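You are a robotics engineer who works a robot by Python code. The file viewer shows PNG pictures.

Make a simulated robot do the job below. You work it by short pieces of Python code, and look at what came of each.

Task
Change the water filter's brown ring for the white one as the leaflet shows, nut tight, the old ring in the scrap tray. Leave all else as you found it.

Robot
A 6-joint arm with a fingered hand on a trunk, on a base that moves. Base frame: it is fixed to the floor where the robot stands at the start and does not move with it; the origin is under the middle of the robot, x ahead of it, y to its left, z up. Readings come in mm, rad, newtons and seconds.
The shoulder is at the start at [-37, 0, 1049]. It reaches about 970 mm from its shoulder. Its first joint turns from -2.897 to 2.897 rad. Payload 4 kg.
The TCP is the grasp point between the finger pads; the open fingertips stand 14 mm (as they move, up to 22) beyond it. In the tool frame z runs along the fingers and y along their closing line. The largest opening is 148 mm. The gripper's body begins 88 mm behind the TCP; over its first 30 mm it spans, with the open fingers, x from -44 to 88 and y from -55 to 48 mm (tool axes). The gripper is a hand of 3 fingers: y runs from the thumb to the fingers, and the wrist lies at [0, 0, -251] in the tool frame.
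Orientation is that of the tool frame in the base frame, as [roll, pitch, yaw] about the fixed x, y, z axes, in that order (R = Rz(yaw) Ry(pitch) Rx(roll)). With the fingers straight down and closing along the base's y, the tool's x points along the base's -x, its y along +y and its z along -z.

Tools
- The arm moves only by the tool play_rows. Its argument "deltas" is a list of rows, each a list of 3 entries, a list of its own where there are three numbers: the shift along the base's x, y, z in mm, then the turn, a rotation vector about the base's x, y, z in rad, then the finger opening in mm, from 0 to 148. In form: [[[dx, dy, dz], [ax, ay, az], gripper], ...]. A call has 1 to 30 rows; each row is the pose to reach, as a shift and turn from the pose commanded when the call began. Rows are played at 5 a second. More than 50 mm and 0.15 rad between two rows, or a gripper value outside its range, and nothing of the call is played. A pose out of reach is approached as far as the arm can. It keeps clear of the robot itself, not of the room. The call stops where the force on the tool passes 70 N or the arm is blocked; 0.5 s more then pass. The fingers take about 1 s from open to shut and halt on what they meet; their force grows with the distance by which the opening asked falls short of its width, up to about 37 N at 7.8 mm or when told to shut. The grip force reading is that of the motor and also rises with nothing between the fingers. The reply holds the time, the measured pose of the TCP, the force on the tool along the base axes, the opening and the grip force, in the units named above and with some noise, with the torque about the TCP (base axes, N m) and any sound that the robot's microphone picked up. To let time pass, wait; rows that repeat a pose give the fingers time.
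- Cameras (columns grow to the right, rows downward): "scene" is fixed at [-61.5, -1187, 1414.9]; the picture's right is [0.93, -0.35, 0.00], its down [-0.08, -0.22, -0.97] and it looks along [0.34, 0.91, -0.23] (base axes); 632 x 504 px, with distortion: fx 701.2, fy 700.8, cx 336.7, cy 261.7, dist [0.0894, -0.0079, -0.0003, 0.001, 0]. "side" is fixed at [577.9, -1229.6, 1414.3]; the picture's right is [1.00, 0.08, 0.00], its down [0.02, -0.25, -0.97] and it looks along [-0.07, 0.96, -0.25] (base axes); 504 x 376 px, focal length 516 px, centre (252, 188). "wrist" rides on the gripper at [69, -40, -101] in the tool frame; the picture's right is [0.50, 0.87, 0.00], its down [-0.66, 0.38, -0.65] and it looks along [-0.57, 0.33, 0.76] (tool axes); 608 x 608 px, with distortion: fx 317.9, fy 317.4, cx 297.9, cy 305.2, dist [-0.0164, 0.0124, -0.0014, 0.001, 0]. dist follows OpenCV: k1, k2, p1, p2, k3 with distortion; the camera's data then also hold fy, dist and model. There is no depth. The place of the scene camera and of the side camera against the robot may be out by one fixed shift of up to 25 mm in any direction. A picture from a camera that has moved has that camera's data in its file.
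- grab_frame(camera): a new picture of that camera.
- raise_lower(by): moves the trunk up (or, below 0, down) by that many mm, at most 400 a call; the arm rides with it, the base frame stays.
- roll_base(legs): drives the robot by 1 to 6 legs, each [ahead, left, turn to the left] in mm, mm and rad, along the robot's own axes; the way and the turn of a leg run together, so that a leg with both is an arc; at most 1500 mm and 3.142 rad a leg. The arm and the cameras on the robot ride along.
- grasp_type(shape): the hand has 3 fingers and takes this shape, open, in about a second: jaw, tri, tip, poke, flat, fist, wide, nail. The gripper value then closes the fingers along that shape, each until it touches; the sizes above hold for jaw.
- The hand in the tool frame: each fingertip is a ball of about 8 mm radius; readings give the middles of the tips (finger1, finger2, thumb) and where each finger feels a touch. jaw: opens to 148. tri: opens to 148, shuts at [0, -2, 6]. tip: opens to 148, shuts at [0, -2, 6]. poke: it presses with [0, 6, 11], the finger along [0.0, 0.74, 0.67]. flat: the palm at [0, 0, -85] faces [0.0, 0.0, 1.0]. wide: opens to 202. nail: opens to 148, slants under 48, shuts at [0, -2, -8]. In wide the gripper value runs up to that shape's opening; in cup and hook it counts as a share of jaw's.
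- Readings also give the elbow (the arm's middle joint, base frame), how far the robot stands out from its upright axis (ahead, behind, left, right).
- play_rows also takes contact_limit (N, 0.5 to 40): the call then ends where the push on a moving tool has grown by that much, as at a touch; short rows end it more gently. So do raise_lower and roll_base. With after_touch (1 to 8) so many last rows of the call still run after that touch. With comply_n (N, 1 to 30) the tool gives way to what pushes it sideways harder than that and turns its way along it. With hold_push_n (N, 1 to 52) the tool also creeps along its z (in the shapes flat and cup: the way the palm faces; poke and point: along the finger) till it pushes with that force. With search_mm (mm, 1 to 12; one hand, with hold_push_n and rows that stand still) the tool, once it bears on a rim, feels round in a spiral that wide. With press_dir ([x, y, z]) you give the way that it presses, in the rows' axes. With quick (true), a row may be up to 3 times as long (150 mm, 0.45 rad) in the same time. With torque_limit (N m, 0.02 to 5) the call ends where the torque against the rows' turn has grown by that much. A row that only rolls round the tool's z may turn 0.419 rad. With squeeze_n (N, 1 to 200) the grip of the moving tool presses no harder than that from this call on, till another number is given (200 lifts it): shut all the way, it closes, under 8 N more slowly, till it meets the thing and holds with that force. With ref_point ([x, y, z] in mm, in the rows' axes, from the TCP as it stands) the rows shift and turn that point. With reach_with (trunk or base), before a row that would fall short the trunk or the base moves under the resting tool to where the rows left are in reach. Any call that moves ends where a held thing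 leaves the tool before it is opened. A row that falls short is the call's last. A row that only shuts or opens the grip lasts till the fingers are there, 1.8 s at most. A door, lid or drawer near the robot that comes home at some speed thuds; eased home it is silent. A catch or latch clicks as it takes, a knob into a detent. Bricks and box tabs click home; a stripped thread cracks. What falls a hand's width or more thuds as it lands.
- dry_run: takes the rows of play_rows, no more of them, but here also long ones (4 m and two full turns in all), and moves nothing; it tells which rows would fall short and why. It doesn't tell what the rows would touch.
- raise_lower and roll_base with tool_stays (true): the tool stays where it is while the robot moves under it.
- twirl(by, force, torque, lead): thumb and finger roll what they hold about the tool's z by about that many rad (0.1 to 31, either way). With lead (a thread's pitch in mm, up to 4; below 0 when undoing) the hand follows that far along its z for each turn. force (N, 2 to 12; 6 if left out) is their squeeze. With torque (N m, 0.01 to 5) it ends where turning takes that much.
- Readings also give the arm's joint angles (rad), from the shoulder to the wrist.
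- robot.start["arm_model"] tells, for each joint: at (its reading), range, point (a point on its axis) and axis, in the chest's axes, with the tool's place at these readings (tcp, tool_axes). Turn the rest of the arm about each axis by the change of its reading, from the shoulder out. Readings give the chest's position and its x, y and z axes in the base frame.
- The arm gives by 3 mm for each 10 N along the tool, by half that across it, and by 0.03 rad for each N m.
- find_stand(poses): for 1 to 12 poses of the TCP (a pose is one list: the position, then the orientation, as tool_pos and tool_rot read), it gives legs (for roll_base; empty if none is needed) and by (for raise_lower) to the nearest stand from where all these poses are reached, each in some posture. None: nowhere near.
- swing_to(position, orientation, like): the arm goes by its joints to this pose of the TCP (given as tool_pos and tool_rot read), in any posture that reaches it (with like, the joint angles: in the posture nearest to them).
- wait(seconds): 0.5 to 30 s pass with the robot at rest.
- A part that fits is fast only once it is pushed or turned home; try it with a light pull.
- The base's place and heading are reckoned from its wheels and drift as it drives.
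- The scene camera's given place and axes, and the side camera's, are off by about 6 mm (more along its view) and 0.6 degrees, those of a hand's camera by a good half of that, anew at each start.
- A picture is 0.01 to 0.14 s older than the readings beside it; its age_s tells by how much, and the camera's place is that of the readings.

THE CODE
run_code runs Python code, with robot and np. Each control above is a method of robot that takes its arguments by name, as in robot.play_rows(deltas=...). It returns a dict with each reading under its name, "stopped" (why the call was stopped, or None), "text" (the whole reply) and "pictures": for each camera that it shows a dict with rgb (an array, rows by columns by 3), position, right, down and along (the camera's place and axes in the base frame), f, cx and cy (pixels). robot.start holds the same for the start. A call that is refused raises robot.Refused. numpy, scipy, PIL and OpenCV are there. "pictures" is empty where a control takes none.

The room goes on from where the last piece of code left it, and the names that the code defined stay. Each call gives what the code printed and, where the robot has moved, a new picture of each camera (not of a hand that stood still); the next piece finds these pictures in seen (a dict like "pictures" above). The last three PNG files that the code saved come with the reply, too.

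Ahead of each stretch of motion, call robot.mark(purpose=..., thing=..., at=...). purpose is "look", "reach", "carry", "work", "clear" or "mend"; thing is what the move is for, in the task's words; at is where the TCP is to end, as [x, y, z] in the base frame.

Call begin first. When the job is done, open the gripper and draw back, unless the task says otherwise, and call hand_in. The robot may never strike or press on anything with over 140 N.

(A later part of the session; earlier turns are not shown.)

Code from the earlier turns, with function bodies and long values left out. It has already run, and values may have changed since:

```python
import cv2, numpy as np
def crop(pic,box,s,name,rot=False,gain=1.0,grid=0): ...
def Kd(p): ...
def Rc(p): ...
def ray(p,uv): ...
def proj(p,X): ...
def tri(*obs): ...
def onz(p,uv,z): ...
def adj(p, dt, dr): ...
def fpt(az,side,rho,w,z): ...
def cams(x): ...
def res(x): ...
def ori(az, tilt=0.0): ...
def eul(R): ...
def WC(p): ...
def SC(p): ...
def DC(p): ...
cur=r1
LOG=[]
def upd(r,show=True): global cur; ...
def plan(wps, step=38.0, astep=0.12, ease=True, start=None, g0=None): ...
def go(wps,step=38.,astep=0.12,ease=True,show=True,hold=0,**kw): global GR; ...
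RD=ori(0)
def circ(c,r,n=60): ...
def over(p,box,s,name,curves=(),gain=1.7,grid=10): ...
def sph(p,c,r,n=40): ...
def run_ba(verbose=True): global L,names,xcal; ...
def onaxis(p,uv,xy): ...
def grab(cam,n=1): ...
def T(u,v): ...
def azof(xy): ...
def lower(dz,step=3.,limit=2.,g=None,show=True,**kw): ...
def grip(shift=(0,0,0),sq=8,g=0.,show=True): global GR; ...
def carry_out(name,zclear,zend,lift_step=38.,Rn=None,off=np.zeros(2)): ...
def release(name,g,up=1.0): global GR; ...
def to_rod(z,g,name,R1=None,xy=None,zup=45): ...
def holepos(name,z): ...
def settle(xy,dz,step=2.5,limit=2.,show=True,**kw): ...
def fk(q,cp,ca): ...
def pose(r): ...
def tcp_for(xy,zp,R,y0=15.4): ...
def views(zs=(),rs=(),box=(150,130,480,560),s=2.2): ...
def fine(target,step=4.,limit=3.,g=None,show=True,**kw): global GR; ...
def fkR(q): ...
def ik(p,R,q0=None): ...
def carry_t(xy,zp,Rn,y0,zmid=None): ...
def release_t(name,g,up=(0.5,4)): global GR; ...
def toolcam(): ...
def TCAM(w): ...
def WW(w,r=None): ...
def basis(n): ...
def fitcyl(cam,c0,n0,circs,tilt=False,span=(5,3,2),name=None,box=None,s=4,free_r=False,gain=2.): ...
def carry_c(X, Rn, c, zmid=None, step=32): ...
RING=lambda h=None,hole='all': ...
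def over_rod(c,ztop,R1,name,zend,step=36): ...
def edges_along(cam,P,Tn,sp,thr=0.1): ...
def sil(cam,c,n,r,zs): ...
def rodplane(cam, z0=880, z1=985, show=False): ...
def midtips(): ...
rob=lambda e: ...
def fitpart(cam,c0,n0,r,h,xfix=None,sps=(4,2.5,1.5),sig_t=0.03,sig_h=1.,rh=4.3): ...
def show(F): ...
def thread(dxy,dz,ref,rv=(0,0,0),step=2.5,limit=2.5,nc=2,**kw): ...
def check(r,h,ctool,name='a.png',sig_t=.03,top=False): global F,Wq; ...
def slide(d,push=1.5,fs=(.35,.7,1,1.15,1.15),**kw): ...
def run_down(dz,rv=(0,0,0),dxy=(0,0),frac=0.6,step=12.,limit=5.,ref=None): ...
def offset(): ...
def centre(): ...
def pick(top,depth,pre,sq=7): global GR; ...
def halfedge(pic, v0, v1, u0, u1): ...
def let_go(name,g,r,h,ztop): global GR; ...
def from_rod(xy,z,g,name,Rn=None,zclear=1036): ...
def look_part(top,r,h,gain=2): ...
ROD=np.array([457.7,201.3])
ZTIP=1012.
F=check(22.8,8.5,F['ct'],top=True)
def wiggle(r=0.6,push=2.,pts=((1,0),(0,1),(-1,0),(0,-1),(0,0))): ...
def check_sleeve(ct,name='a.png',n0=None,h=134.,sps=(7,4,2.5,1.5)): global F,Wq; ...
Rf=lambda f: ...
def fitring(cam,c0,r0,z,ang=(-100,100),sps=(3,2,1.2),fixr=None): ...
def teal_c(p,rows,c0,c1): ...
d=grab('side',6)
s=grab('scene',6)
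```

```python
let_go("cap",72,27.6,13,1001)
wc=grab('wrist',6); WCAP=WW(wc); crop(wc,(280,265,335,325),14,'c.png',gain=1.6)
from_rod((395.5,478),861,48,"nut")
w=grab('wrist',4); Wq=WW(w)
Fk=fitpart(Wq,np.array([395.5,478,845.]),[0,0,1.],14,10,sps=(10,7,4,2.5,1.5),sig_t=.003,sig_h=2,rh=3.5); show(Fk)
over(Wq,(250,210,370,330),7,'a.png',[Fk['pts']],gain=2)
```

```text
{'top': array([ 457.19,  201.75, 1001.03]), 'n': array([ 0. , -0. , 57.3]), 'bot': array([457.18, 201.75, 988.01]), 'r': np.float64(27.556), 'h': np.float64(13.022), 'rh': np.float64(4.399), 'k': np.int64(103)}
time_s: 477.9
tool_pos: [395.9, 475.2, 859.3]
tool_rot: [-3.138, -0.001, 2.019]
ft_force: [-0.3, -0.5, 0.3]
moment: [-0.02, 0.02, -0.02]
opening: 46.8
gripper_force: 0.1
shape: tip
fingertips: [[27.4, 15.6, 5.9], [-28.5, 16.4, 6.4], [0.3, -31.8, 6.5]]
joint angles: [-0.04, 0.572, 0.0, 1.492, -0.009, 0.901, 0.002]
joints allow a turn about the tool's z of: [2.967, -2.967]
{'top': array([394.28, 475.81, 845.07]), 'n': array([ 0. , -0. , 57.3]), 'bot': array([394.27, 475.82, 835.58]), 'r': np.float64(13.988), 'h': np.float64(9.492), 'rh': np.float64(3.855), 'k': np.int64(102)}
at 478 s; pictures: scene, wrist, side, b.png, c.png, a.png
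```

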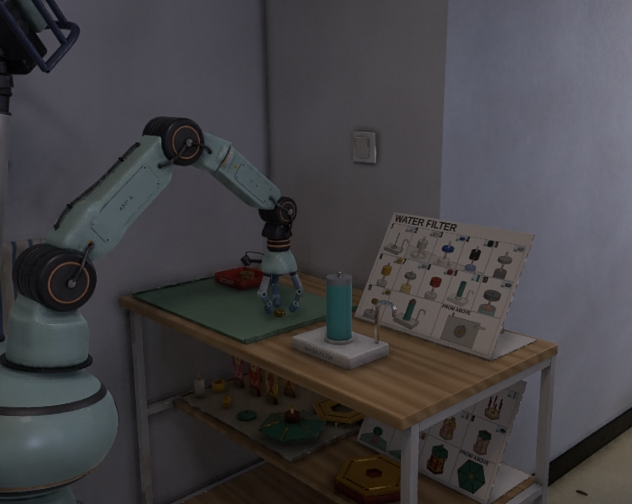

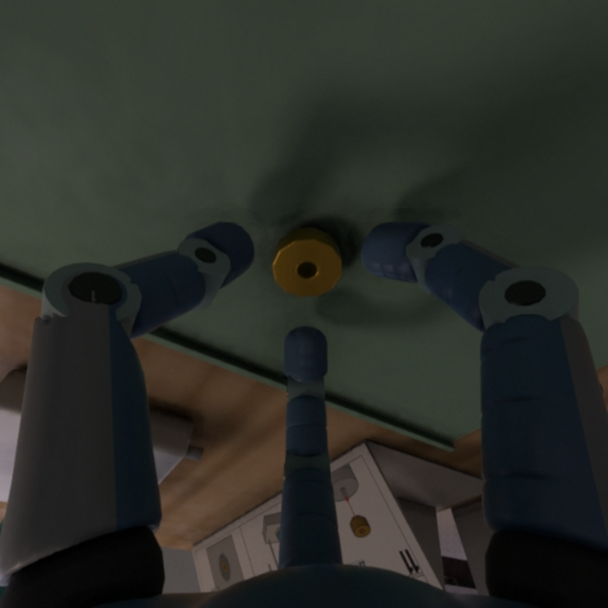

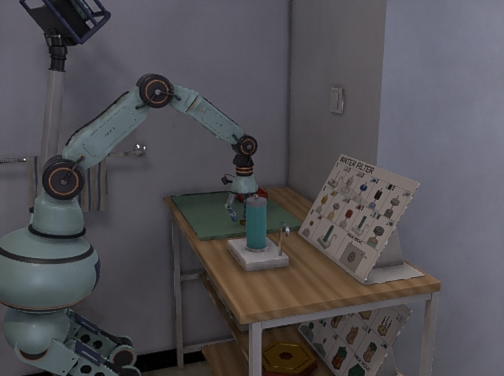

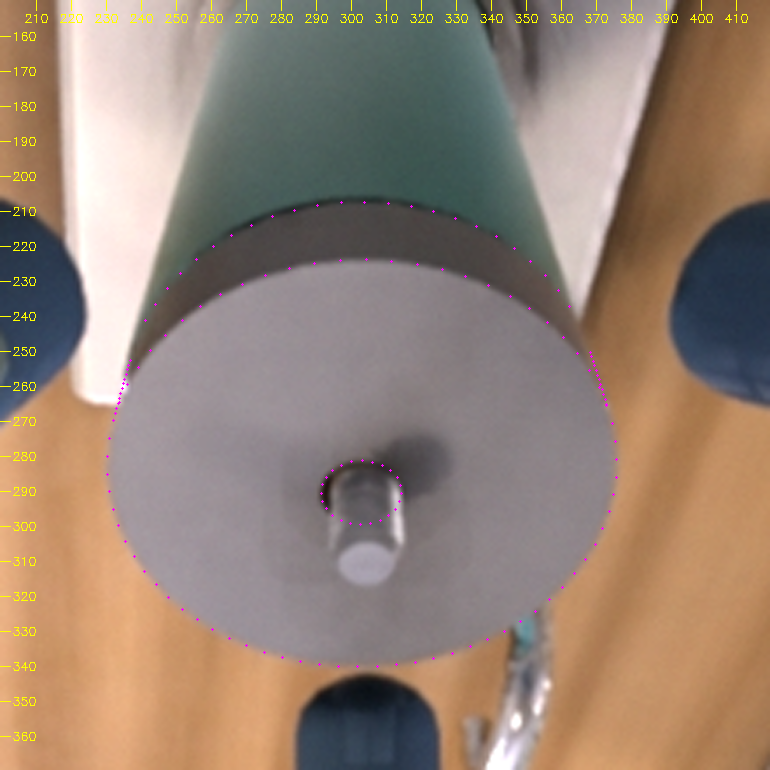

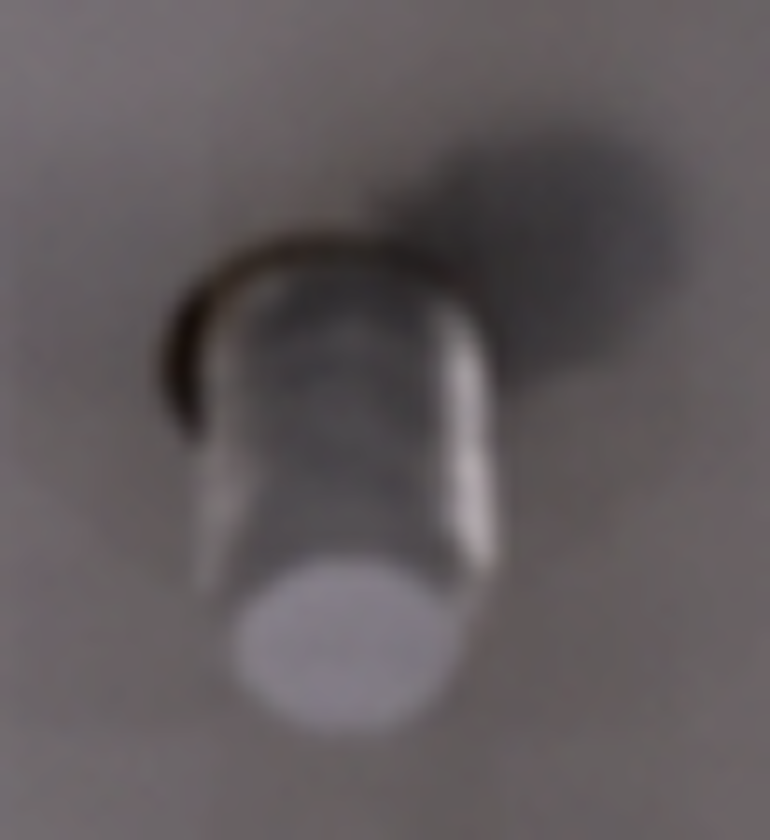

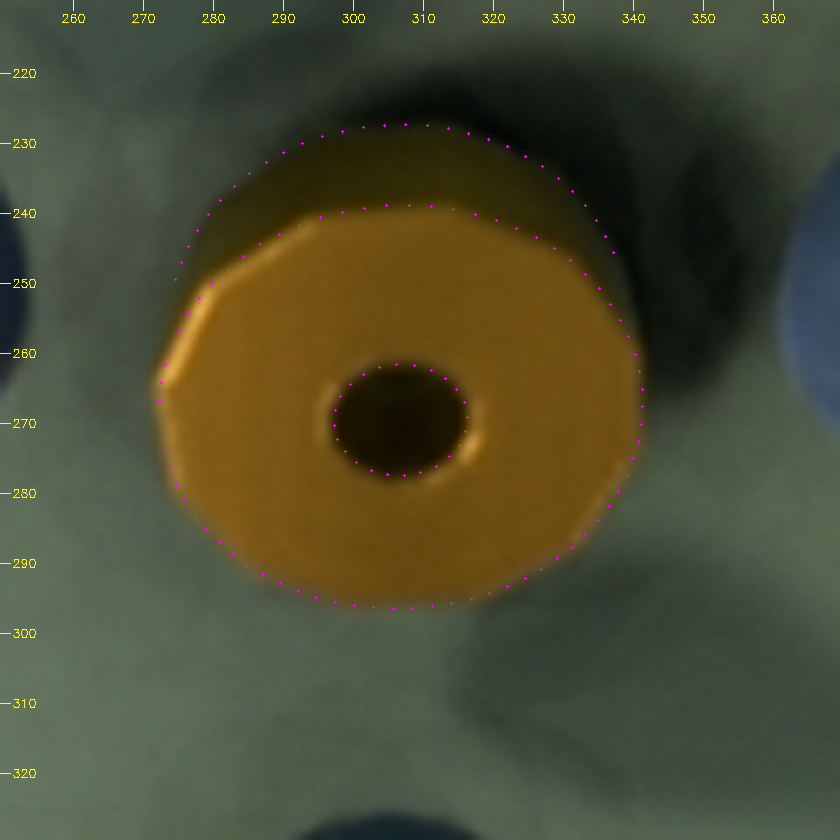

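```python
pick(Fk['top']+[-0.5,-0.5,0],5.0,42,sq=8)
def check_nut(ct,name='a.png',xfix=True):
    global Wq,F
    w=grab('wrist',6); p,R=pose(cur); Wq=WW(w)
    F=fitpart(Wq,p+R@ct,[0,0,1.],14,9.5,xfix=None,sps=(7,4,2.5,1.5),sig_t=.03,sig_h=.3,rh=3.9); show(F); F['ct']=R.T@(F['top']-p); F['nt']=R.T@F['n']; print('ct',F['ct'],'nt',F['nt'])
    over(Wq,(247,215,367,335),7,name,[F['pts']],gain=1.8); return F
check_nut(np.array([0,-1,1.]));
```

```text
time_s: 480.0
tool_pos: [393.6, 476.2, 846.5]
tool_rot: [-3.139, -0.001, 2.019]
ft_force: [-0.3, -0.1, -0.1]
moment: [0.02, -0.01, 0.01]
opening: 22.8
gripper_force: 8.2
shape: tip
fingertips: [[17.9, 9.2, 6.3], [-17.6, 10.3, 5.2], [0.0, -18.3, 5.7]]
touch: [[12.7, 6.9, 6.7], [-13.0, 5.8, 6.3], [0.1, -12.9, 6.4]]
joint angles: [-0.042, 0.585, 0.0, 1.513, -0.009, 0.866, 0.005]
joints allow a turn about the tool's z of: [2.967, -2.967]
{'top': array([393.35, 475.4 , 845.59]), 'n': array([-0.1, -0.3, 57.3]), 'bot': array([393.37, 475.45, 835.95]), 'r': np.float64(13.962), 'h': np.float64(9.633), 'rh': np.float64(3.845), 'k': np.int64(96)}
ct [-0.34 -0.27  0.64] nt [-0.   -0.01 -1.  ]
at 480 s; pictures: scene, wrist, side, a.png
```

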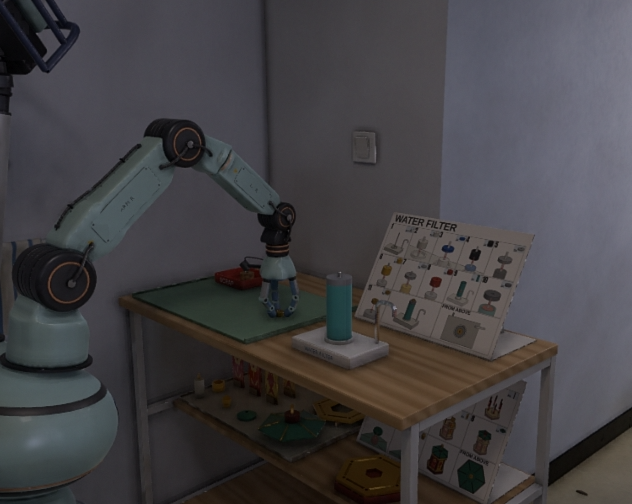

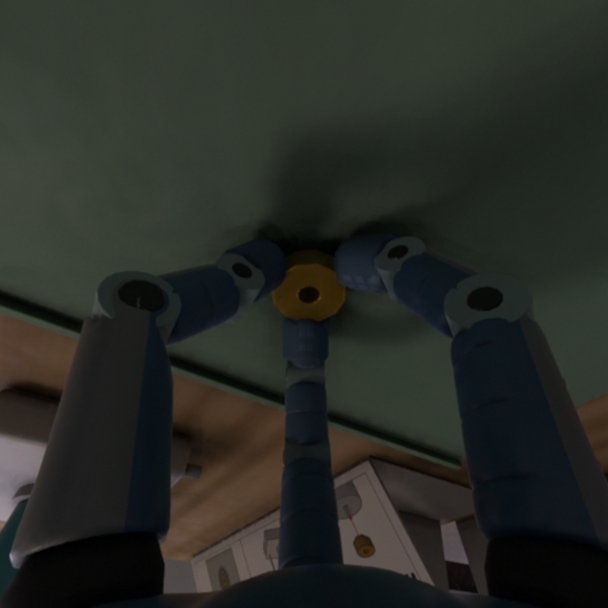

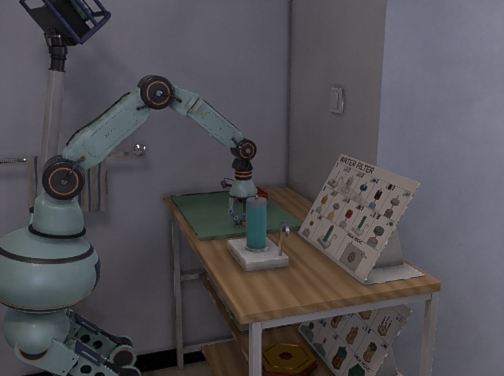

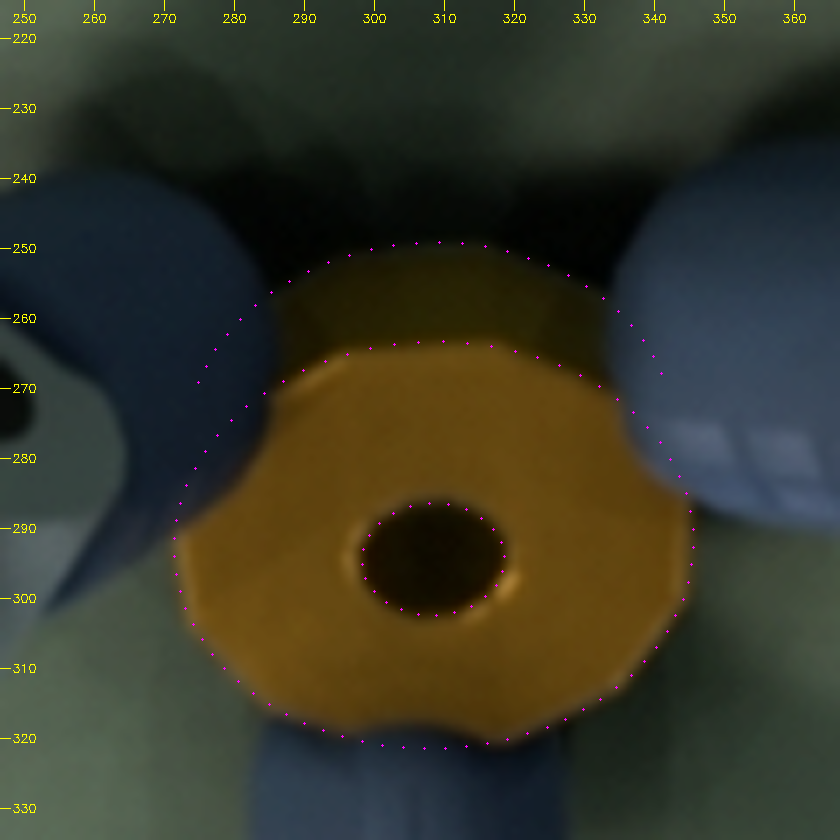

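```python
over_rod(F['ct'],ZTIP+14+5,RD,"nut",1016)
check_nut(F['ct'])
# cap as the reference in the same picture
Fc=fitpart(Wq,np.r_[457.2,201.75,1001.],[0,0,1.],27.56,13,sps=(4,2.5,1.5),sig_t=.003,sig_h=.1); show(Fc)
over(Wq,(230,170,390,340),5,'b.png',[Fc['pts'],F['pts']],gain=1.6)
s=grab('scene',8); crop(s,(320,245,360,295),15,'c.png',gain=2)
```

```text
time_s: 482.9
tool_pos: [456.8, 202.8, 1031.4]
tool_rot: [3.139, -0.004, 1.569]
ft_force: [0.5, 0.7, -0.8]
moment: [-0.02, 0.0, -0.01]
opening: 22.7
gripper_force: 8.7
shape: tip
fingertips: [[17.9, 9.2, 6.3], [-17.6, 10.3, 5.2], [0.0, -18.3, 5.7]]
touch: [[12.1, 8.1, 6.5], [-14.4, 6.2, 6.2], [0.6, -13.0, 5.9]]
joint angles: [0.492, 0.421, 0.0, 1.267, 0.093, 1.293, -0.105]
joints allow a turn about the tool's z of: [2.967, -2.793]
{'top': array([ 457.84,  200.21, 1027.65]), 'n': array([-0.4,  1.5, 57.3]), 'bot': array([ 457.91,  199.97, 1018.11]), 'r': np.float64(13.988), 'h': np.float64(9.542), 'rh': np.float64(3.892), 'k': np.int64(82)}
ct [-2.48  1.12  3.86] nt [ 0.03 -0.01 -1.  ]
{'top': array([ 457.19,  201.74, 1001.99]), 'n': array([ 0. ,  0. , 57.3]), 'bot': array([457.18, 201.73, 988.98]), 'r': np.float64(27.536), 'h': np.float64(13.009), 'rh': np.float64(4.547), 'k': np.int64(59)}
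at 483 s; pictures: scene, wrist, side, a.png, b.png, c.png
```

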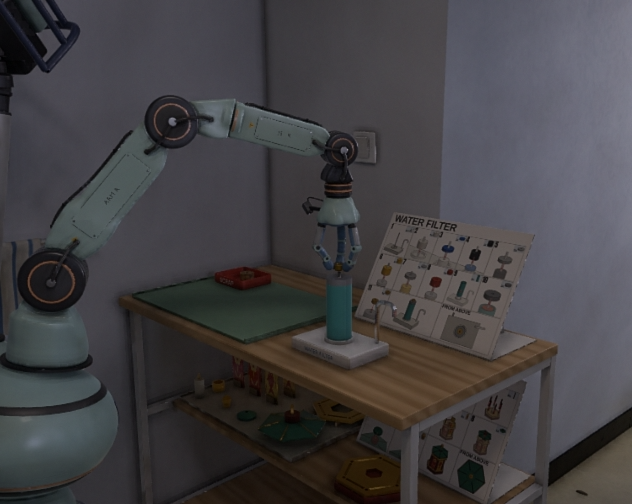

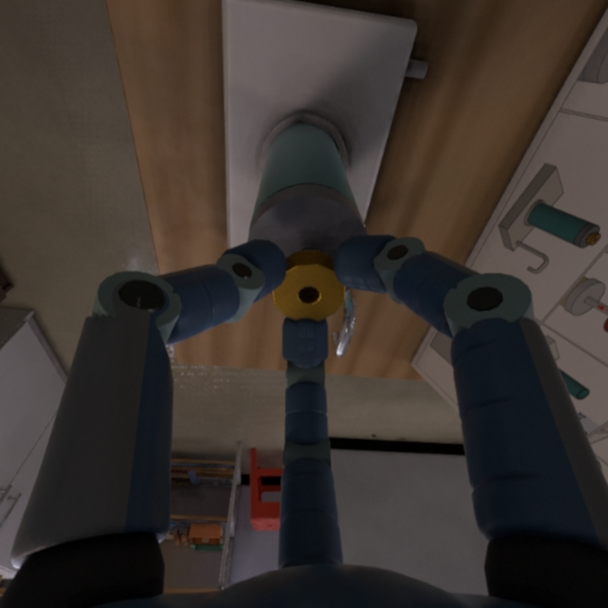

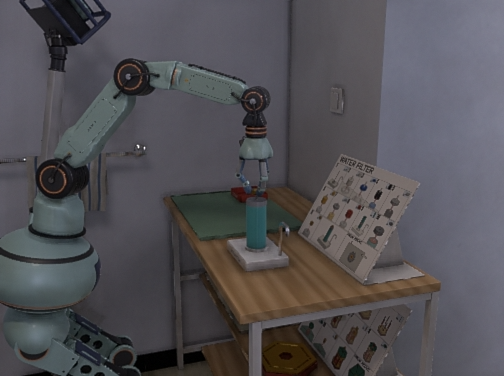

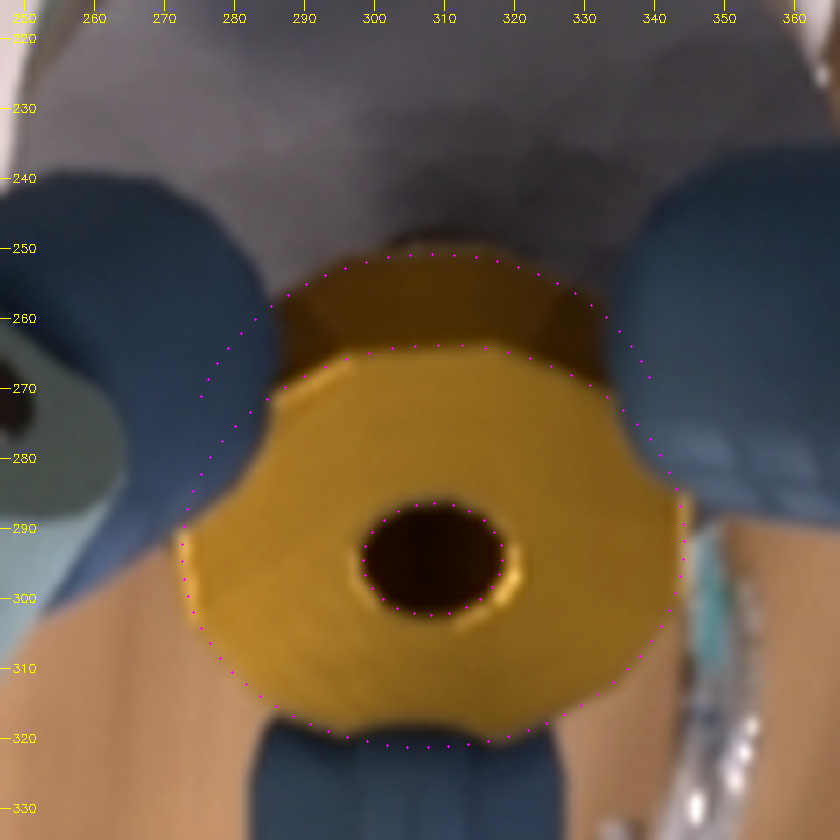

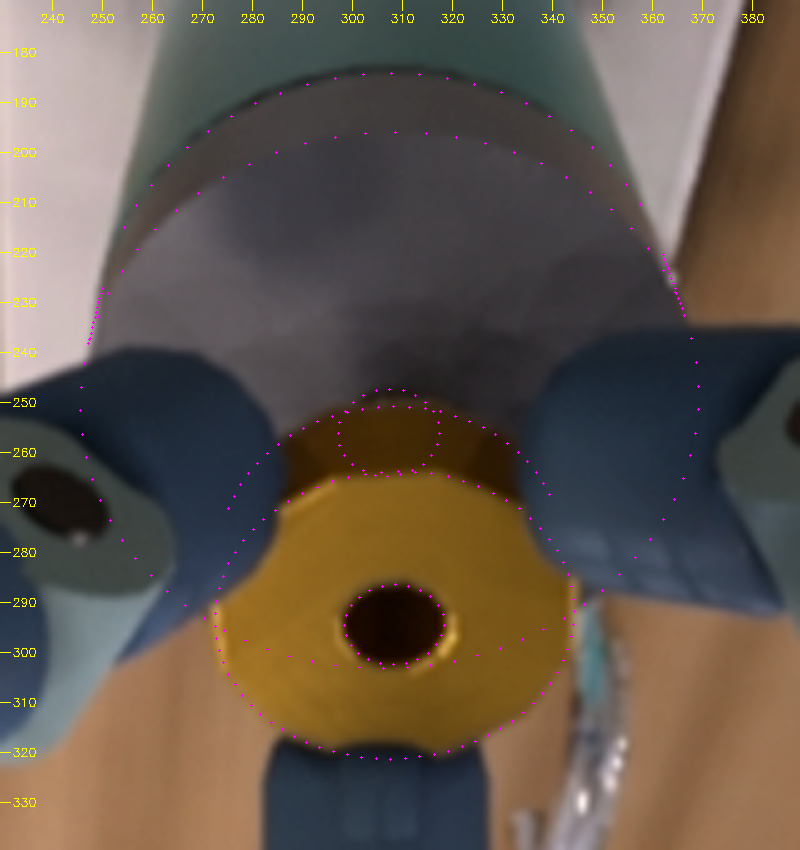

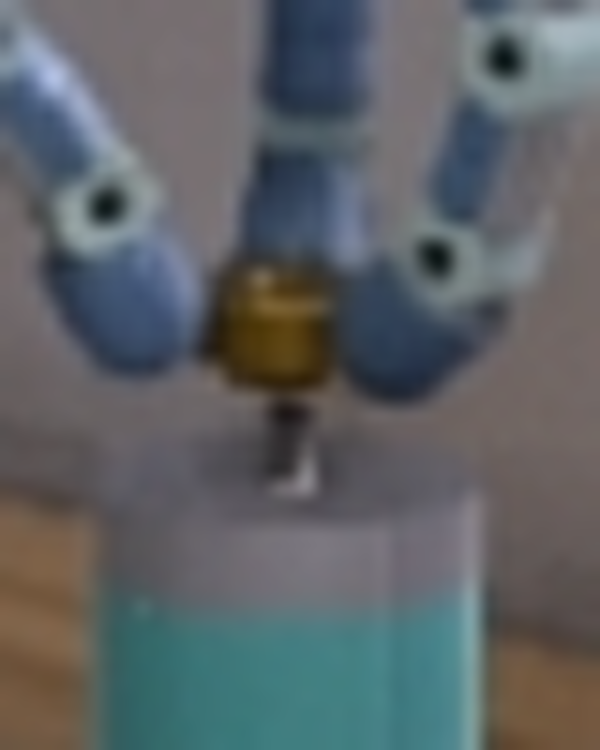

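```python
x,P,k=fitring(WCAP,(457.9,201.5),3.1,1012.,ang=(-175,175),sps=(3,2,1.2),fixr=.3); print(x,k)
for z in (1011,1012,1013): print(z,fitring(WCAP,(457.9,201.5),3.1,z,ang=(-175,175),sps=(3,2,1.2),fixr=.3)[0])
p,R=pose(cur); print(p, p+R@np.array([-0.5,-0.2,0.9]), p+R@np.array([-0.5,-0.2,14.9]))
print(cur['fingertips'], centre())
for z in (1029.5,1030.5,1031.5): print(z,fitring(Wq,(456.6,202.3),3.9,z,ang=(-175,175),sps=(3,2,1.2),fixr=.3)[0])
# history of the nut while undoing
for r in LOG[:14]: print(r['time_s'],r['tool_pos'],r['tool_rot'],r['opening'],r['ft_force'],r.get('stopped'))
```

```text
[457.9  201.47   2.88] 50
1011 [458.37 200.72   2.91]
1012 [457.9  201.47   2.88]
1013 [457.43 202.22   2.85]
[ 456.71  202.68 1031.51] [ 456.52  202.18 1030.61] [ 456.55  202.24 1016.61]
[[17.9, 9.2, 6.3], [-17.6, 10.3, 5.2], [0.0, -18.3, 5.7]] (array([ 456.08,  202.59, 1025.51]), array([ 0.5 , -0.87, -0.  ]))
1029.5 [457.11 201.37   3.84]
1030.5 [456.67 202.03   3.8 ]
1031.5 [456.24 202.7    3.77]
4.1 [322.0, 343.6, 1134.7] [3.141, 0.001, -2.735] 148.0 [0.3, 0.2, 0.4] None
7.9 [459.2, 199.8, 1055.5] [3.14, -0.002, 1.57] 60.4 [0.2, 0.5, 0.2] None
9.0 [459.9, 201.9, 1013.7] [3.138, -0.002, 1.572] 38.1 [2.7, -0.6, 4.3] None
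45.1 [457.5, 200.9, 1016.9] [3.139, 0.002, 1.586] 39.8 [-0.6, -0.3, 0.4] None
107.9 [458.1, 201.8, 1018.9] [3.136, 0.0, -2.256] 32.8 [-0.8, -0.2, 0.3] None
137.5 [458.3, 200.8, 1024.4] [3.141, -0.007, -2.256] 25.2 [-0.5, -0.2, -1.5] it has come off its thread and is still held
143.2 [396.1, 478.7, 854.4] [-3.138, 0.002, 2.02] 24.8 [0.1, -0.6, -0.7] None
144.9 [395.4, 478.2, 843.9] [-3.139, 0.0, 2.02] 24.2 [0.4, 0.3, 0.9] stopped in row 6: the force on the tool changed by as much as was asked; the commanded pose now lies on the row's line, as far along as the tool got
146.4 [395.8, 477.4, 846.4] [-3.139, 0.002, 2.02] 41.1 [0.3, 0.3, 0.6] None
149.6 [458.8, 204.0, 1000.3] [3.14, -0.002, 1.568] 74.6 [-0.1, 0.3, 0.9] None
151.1 [457.7, 201.5, 999.8] [3.14, -0.002, 1.568] 50.5 [-0.9, 1.3, -0.5] None
154.8 [359.0, 575.8, 850.4] [-3.141, -0.002, 2.189] 50.7 [-0.1, 0.0, -0.3] None
156.3 [358.6, 576.6, 843.9] [-3.141, -0.002, 2.189] 50.7 [0.0, 0.6, 0.7] stopped in row 5: the force on the tool changed by as much as was asked; the commanded pose now lies on the row's line, as far along as the tool got
157.6 [358.1, 576.8, 845.1] [-3.141, -0.004, 2.189] 66.7 [0.8, 0.3, -0.6] None
at 483 s; pictures: none, as the robot has not moved
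```

```python
CTN=np.array([-0.5,-0.2,0.9])
thread((1.35,-0.7),12,p+R@np.array([-0.5,-0.2,14.9]),rv=(0,0,0),step=1.7,limit=2.5,nc=2)
check_nut(CTN); p,R=pose(cur); print(p, p+R@CTN)
s=grab('scene',8); crop(s,(320,245,360,295),15,'c.png',gain=2)
```

```text
time_s: 484.6
tool_pos: [457.4, 203.1, 1026.5]
tool_rot: [3.138, -0.004, 1.568]
ft_force: [-1.0, -0.5, -0.7]
moment: [-0.01, 0.02, 0.03]
opening: 22.7
gripper_force: 8.0
shape: tip
fingertips: [[17.9, 9.2, 6.3], [-17.6, 10.3, 5.2], [0.1, -19.7, 6.4]]
touch: [[12.7, 7.2, 5.9], [-13.5, 6.7, 6.7], [0.1, -12.4, 6.1]]
joint angles: [0.49, 0.429, 0.0, 1.265, 0.091, 1.285, -0.101]
joints allow a turn about the tool's z of: [2.967, -2.793]
stopped in row 6: the force on the tool changed by as much as was asked; the commanded pose now lies on the row's line, as far along as the tool got
{'top': array([ 459.18,  200.61, 1023.46]), 'n': array([-0. ,  1.3, 57.3]), 'bot': array([ 459.18,  200.4 , 1014.08]), 'r': np.float64(14.037), 'h': np.float64(9.381), 'rh': np.float64(3.852), 'k': np.int64(85)}
ct [-2.27  0.84  3.63] nt [ 0.03  0.   -1.  ]
[ 458.33  202.87 1027.09] [ 458.13  202.37 1026.19]
at 485 s; pictures: scene, wrist, side, a.png, c.png
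```

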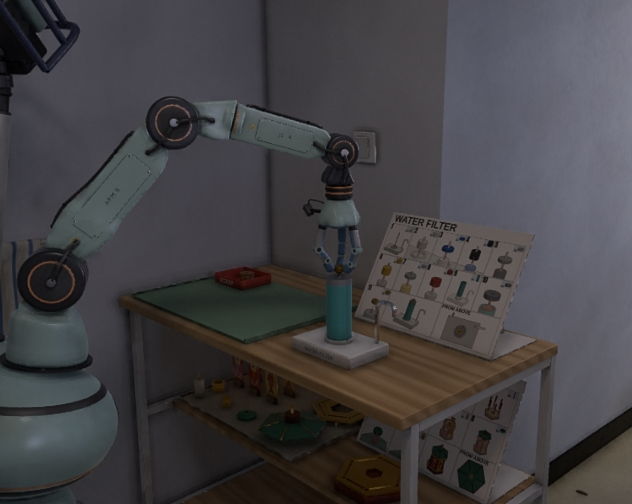

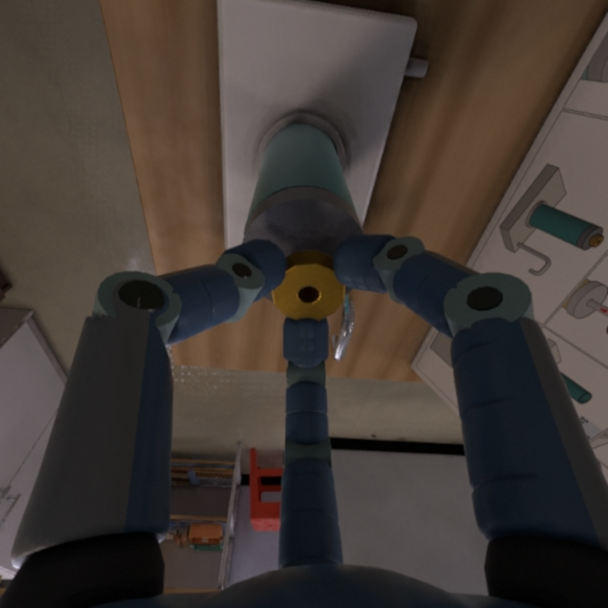

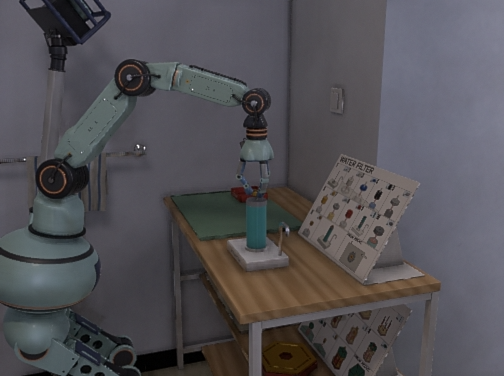

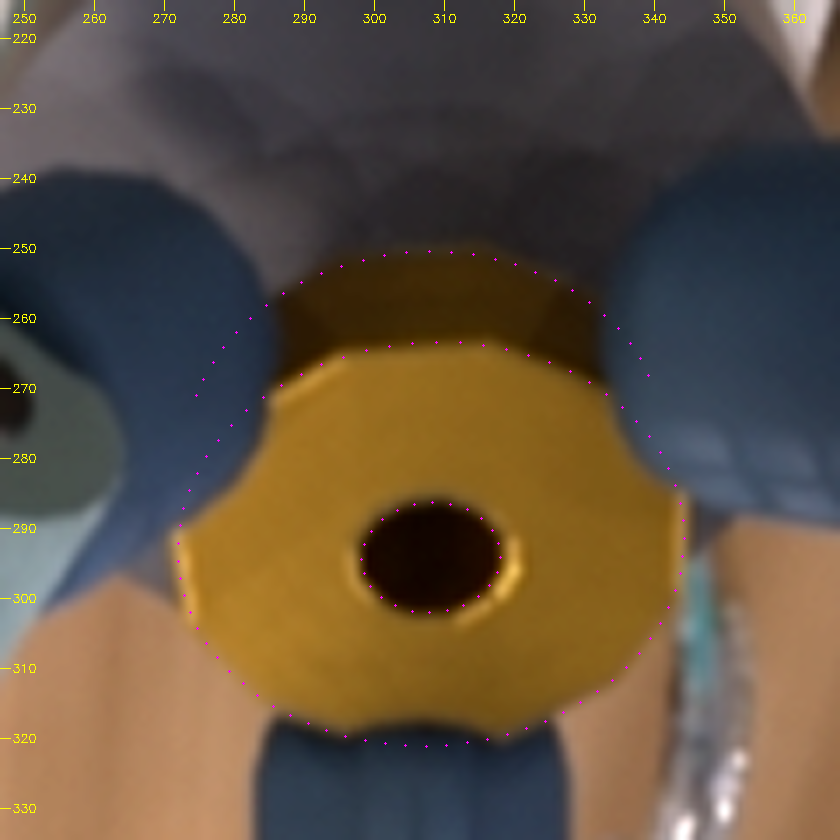

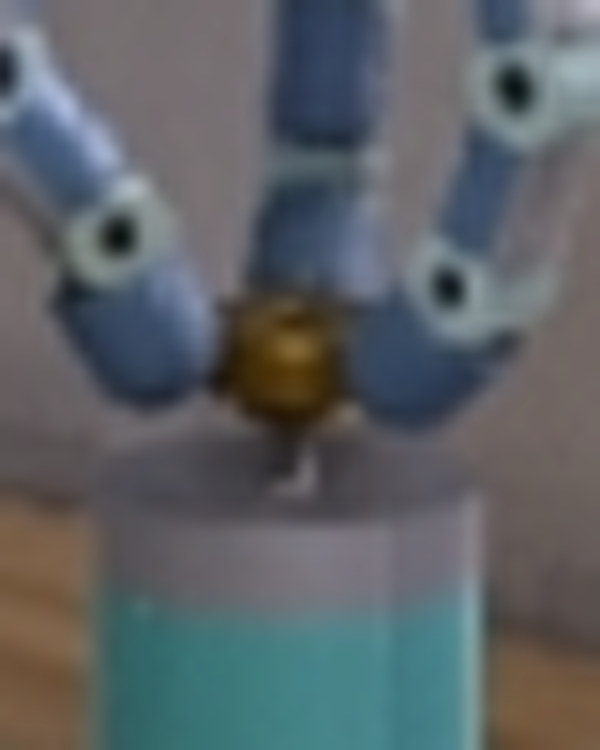

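```python
slide((-0.2,-0.9),push=2.0,fs=(.3,.6,.85,1.05,1.05,1.05,1.05))
check_nut(CTN); p,R=pose(cur); print(p, p+R@CTN)
s=grab('scene',8); crop(s,(320,245,360,295),15,'c.png',gain=2)
```

```text
time_s: 486.5
tool_pos: [458.4, 201.6, 1020.9]
tool_rot: [3.138, -0.004, 1.569]
ft_force: [-0.1, 1.4, -2.2]
mean force: [-0.15, 0.47, -0.93]
moment: [0.0, 0.01, -0.01]
opening: 22.6
gripper_force: 7.7
shape: tip
fingertips: [[17.9, 9.2, 6.3], [-17.6, 10.3, 5.2], [0.1, -19.7, 6.4]]
touch: [[13.8, 7.7, 6.8], [-13.6, 7.1, 7.0], [0.2, -13.1, 5.8]]
joint angles: [0.492, 0.431, 0.0, 1.281, 0.093, 1.269, -0.105]
joints allow a turn about the tool's z of: [2.967, -2.793]
{'top': array([ 457.84,  201.31, 1020.06]), 'n': array([ 0.4, -0.2, 57.3]), 'bot': array([ 457.77,  201.34, 1010.44]), 'r': np.float64(13.967), 'h': np.float64(9.623), 'rh': np.float64(3.791), 'k': np.int64(84)}
ct [-0.19 -0.35  0.92] nt [ 0.    0.01 -1.  ]
[ 458.19  201.5  1020.98] [ 457.99  201.   1020.08]
at 486 s; pictures: scene, wrist, side, a.png, c.png
```

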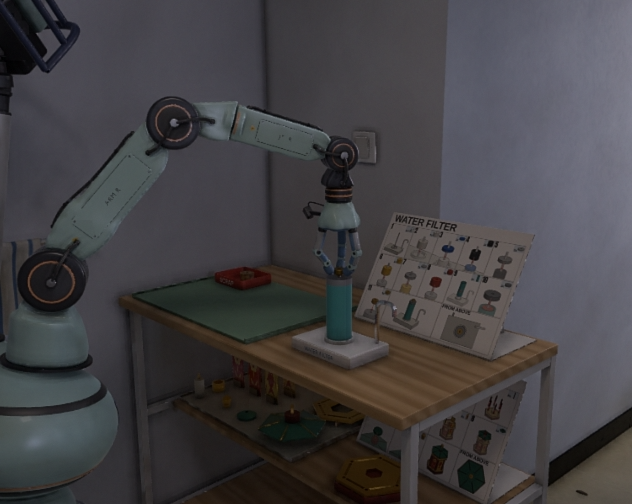

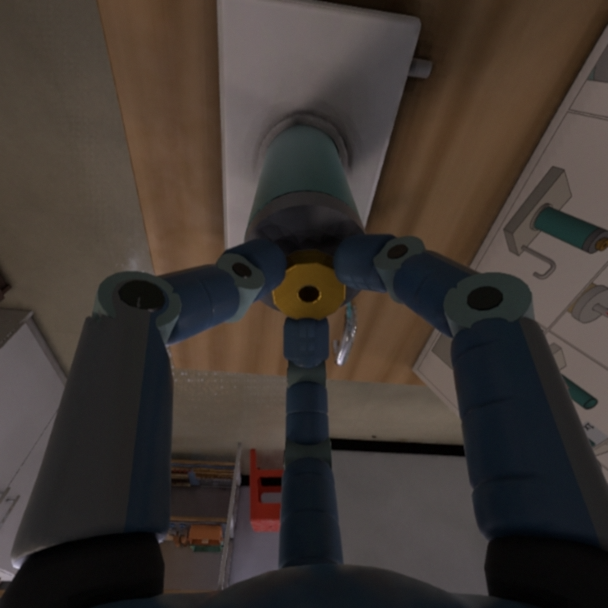

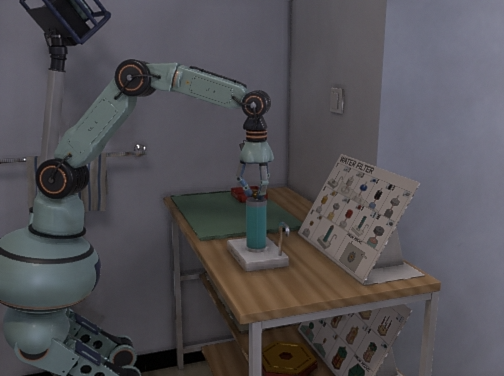

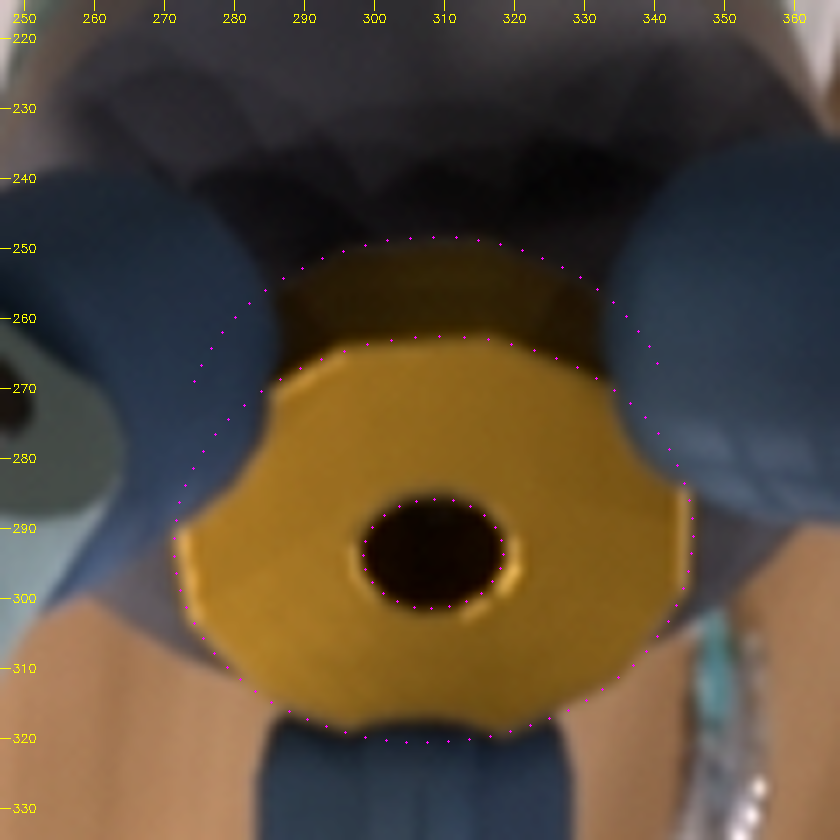

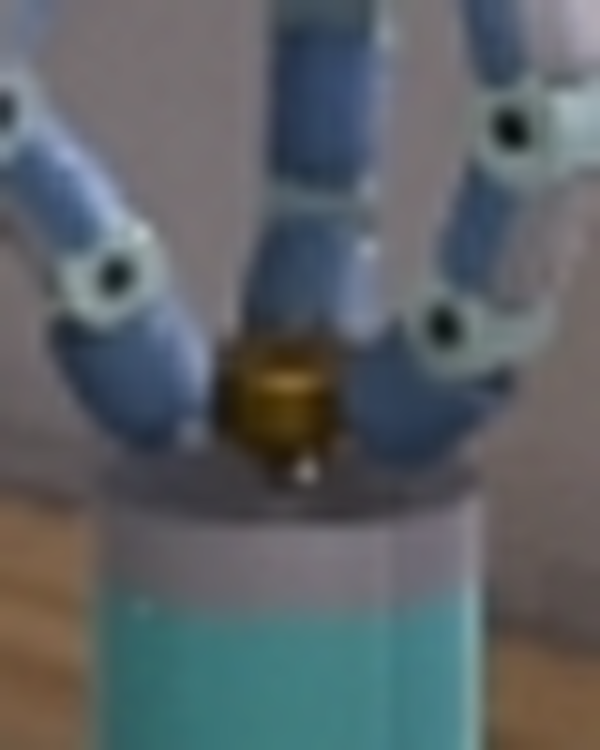

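```python
for r in LOG[2:6]:
    print(r['text']); print('-----')
print(robot.twirl.__doc__)
print([k for k in robot.start.keys()])
```

```text
time_s: 9.0
tool_pos: [459.9, 201.9, 1013.7]
tool_rot: [3.138, -0.002, 1.572]
ft_force: [2.7, -0.6, 4.3]
moment: [-0.02, -0.03, 0.0]
opening: 38.1
gripper_force: 0.0
shape: tip
fingertips: [[16.9, 10.2, 1.9], [-17.2, 9.8, 2.0], [0.2, -19.9, 3.0]]
touch: [[13.5, 6.1, 3.5], [-12.3, 5.7, 2.2], [0.2, -14.9, 3.8]]
joint angles: [0.489, 0.438, 0.0, 1.288, 0.089, 1.255, -0.103]
elbow: [117.9, 234.7, 1337.1]
joints allow a turn about the tool's z of: [2.967, -2.793]
trunk travel left (down, up): [-200.0, 117.0]
robot x, y, heading: [-87.8, 241.0, 0.409]
stands out: [545.0, 309.0, 367.0, 320.0]
chest position: [-150.0, 215.3, 1053.4]
chest axes: [[0.9036, 0.3891, -0.179], [-0.3954, 0.9185, 0.0001], [0.1644, 0.0707, 0.9839]]
-----
time_s: 45.1
tool_pos: [457.5, 200.9, 1016.9]
tool_rot: [3.139, 0.002, 1.586]
ft_force: [-0.6, -0.3, 0.4]
mean force: [0.08, -0.04, -0.23]
moment: [0.0, -0.01, 0.03]
opening: 39.8
gripper_force: 0.1
shape: tip
fingertips: [[24.9, 14.6, 5.5], [-25.4, 15.3, 6.2], [-0.3, -28.5, 6.8]]
joint angles: [0.489, 0.433, 0.0, 1.292, 0.087, 1.253, -0.117]
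elbow: [117.3, 231.9, 1338.9]
trunk travel left (down, up): [-200.0, 117.0]
robot x, y, heading: [-87.9, 241.0, 0.409]
stands out: [547.0, 309.0, 367.0, 322.0]
chest position: [-150.2, 215.4, 1053.4]
chest axes: [[0.9037, 0.3891, -0.1789], [-0.3955, 0.9185, 0.0], [0.1643, 0.0707, 0.9839]]
fingers rolled: -6.301
strokes: 4
-----
time_s: 107.9
tool_pos: [458.1, 201.8, 1018.9]
tool_rot: [3.136, 0.0, -2.256]
ft_force: [-0.8, -0.2, 0.3]
mean force: [-0.01, 0.01, -0.23]
moment: [-0.02, 0.0, 0.01]
opening: 32.8
gripper_force: 0.1
shape: tip
fingertips: [[20.9, 13.2, 5.8], [-21.5, 11.4, 5.7], [-0.3, -24.3, 6.4]]
joint angles: [0.492, 0.44, 0.0, 1.272, 0.091, 1.276, -2.56]
elbow: [121.1, 232.9, 1336.5]
trunk travel left (down, up): [-200.0, 117.0]
robot x, y, heading: [-87.9, 241.0, 0.409]
stands out: [541.0, 309.0, 367.0, 349.0]
chest position: [-150.2, 215.4, 1053.4]
chest axes: [[0.9037, 0.3891, -0.1789], [-0.3955, 0.9185, 0.0], [0.1643, 0.0707, 0.9839]]
fingers rolled: -15.01
strokes: 6
-----
time_s: 137.5
tool_pos: [458.3, 200.8, 1024.4]
tool_rot: [3.141, -0.007, -2.256]
ft_force: [-0.5, -0.2, -1.5]
moment: [0.02, 0.04, 0.02]
opening: 25.2
gripper_force: 5.6
shape: tip
fingertips: [[17.8, 10.6, 5.5], [-16.8, 9.6, 5.1], [0.0, -21.5, 6.1]]
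touch: [[12.7, 5.0, 5.8], [-13.4, 5.7, 6.4], [-0.4, -15.1, 6.2]]
joint angles: [0.487, 0.436, 0.0, 1.264, 0.082, 1.288, -2.553]
elbow: [118.3, 232.9, 1335.2]
trunk travel left (down, up): [-200.0, 117.0]
robot x, y, heading: [-87.9, 241.0, 0.409]
stands out: [542.0, 309.0, 367.0, 347.0]
chest position: [-150.2, 215.4, 1053.4]
chest axes: [[0.9037, 0.3891, -0.1789], [-0.3955, 0.9185, 0.0], [0.1643, 0.0708, 0.9839]]
fingers rolled: -6.283
strokes: 3
stopped: it has come off its thread and is still held
-----
None
['stopped', 'text', 'time_s', 'tool_pos', 'tool_rot', 'ft_force', 'moment', 'opening', 'gripper_force', 'shape', 'fingertips', 'joint angles', 'elbow', 'trunk travel left (down, up)', 'robot x, y, heading', 'stands out', 'chest position', 'chest axes', 'pictures', 'arm_model']
at 486 s; pictures: none, as the robot has not moved
```

```python
robot.mark(purpose="work",thing="nut",at=[458.0,201.5,1016.5])
r=upd(robot.play_rows(deltas=[[[0,0,0],[0,0,-0.35*(i+1)],0.] for i in range(7)],hold_push_n=3,torque_limit=0.15))
check_nut(CTN); p,R=pose(cur); print(p, p+R@CTN)
```

```text
time_s: 488.3
tool_pos: [458.5, 202.1, 1019.3]
tool_rot: [-3.139, -0.006, -0.888]
ft_force: [3.2, -1.4, 3.1]
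moment: [-0.01, -0.03, 0.03]
opening: 22.5
gripper_force: 8.4
shape: tip
fingertips: [[17.9, 9.2, 6.3], [-17.6, 10.3, 5.2], [0.1, -19.7, 6.4]]
touch: [[12.8, 6.9, 5.9], [-14.8, 5.7, 5.3], [-0.3, -12.8, 5.7]]
joint angles: [0.489, 0.433, 0.0, 1.281, 0.086, 1.264, 2.356]
joints allow a turn about the tool's z of: [0.524, -5.236]
{'top': array([ 459.11,  202.08, 1018.39]), 'n': array([ 0.6, -0.6, 57.3]), 'bot': array([ 459.01,  202.18, 1008.86]), 'r': np.float64(13.996), 'h': np.float64(9.528), 'rh': np.float64(3.794), 'k': np.int64(74)}
ct [-0.25 -0.54  1.16] nt [ 0.02 -0.   -1.  ]
[ 458.84  201.55 1019.55] [ 458.68  202.06 1018.65]
at 488 s; pictures: scene, wrist, side, a.png
```

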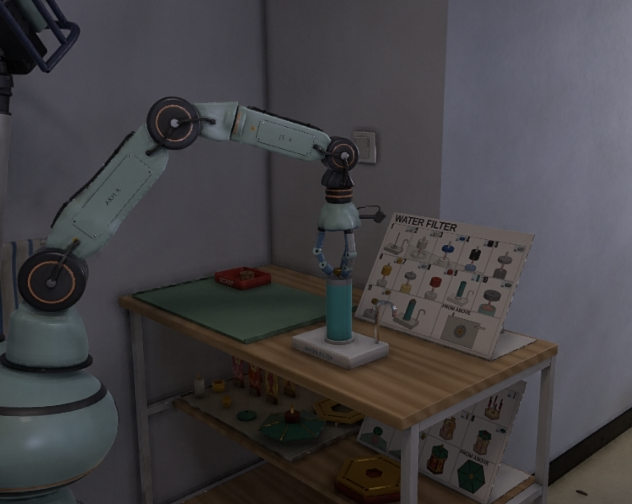

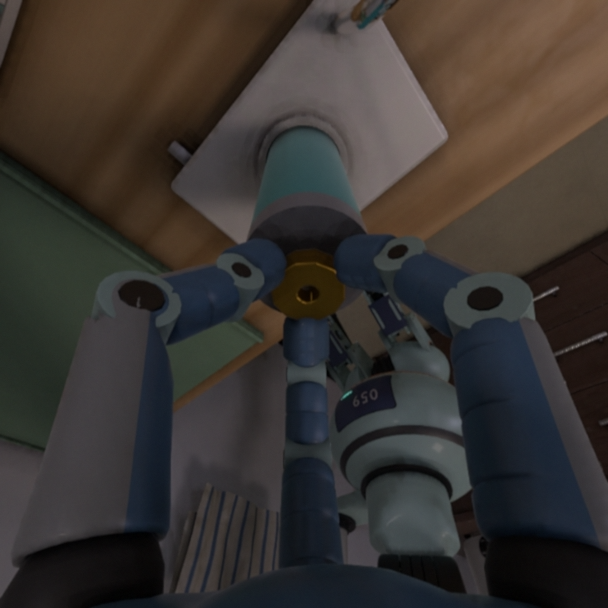

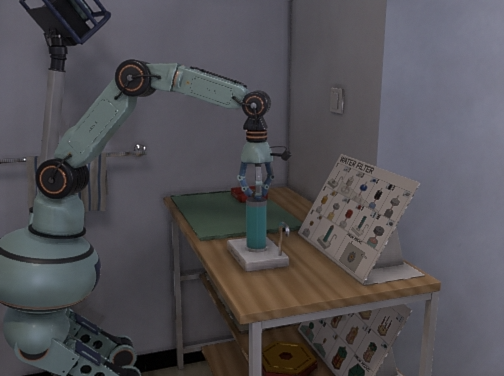

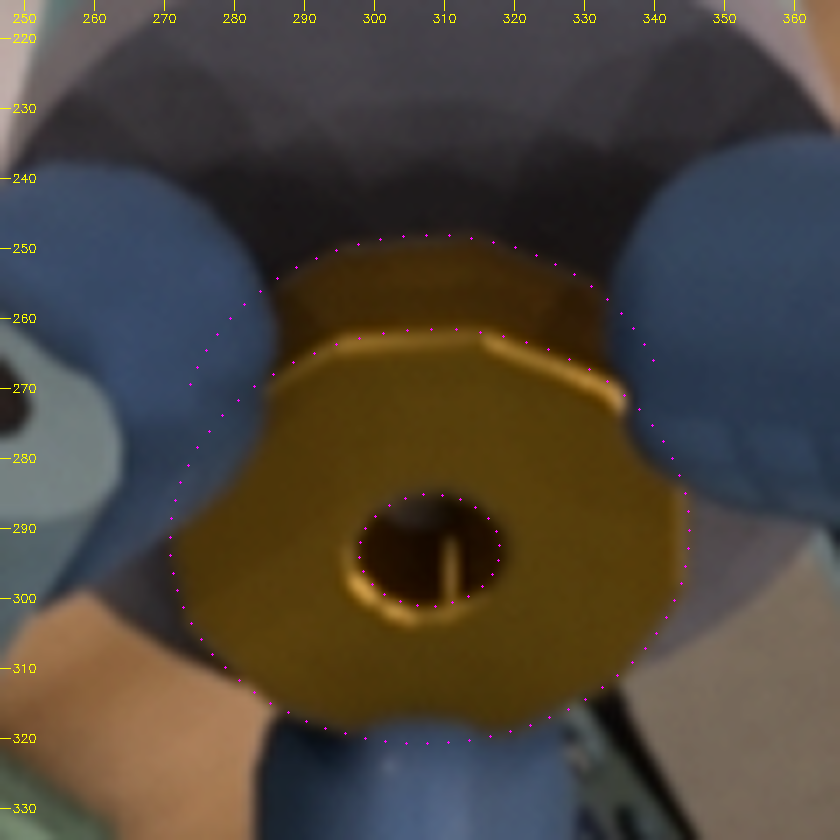

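```python
r=upd(robot.twirl(by=31,force=8,torque=0.2,lead=0.6))
print(r['stopped'])
w=grab('wrist',6); Wq=WW(w); p,R=pose(cur)
Fn=fitpart(Wq,np.r_[457.9,201.5,1016.],[0,0,1.],14,9.5,sps=(7,4,2.5,1.5),sig_t=.003,sig_h=.3,rh=3.9); show(Fn)
over(Wq,(247,215,367,335),7,'a.png',[Fn['pts']],gain=1.8)
s=grab('scene',8); crop(s,(320,245,360,295),15,'c.png',gain=2)
```

```text
time_s: 555.2
tool_pos: [458.4, 201.3, 1016.0]
tool_rot: [-3.131, 0.005, -1.064]
ft_force: [0.0, 0.0, 0.5]
mean force: [0.0, -0.05, -0.81]
moment: [0.0, 0.04, -0.01]
opening: 31.0
gripper_force: 0.0
shape: tip
fingertips: [[21.2, 12.1, 6.3], [-20.0, 12.0, 6.2], [-0.1, -23.0, 6.4]]
joint angles: [0.494, 0.433, 0.0, 1.295, 0.099, 1.251, 2.524]
fingers rolled: 19.024
strokes: 7
None
{'top': array([ 459.01,  201.76, 1014.18]), 'n': array([ 0. , -0. , 57.3]), 'bot': array([ 459.01,  201.77, 1004.83]), 'r': np.float64(14.039), 'h': np.float64(9.349), 'rh': np.float64(4.021), 'k': np.int64(85)}
at 555 s; pictures: scene, wrist, side, a.png, c.png
```

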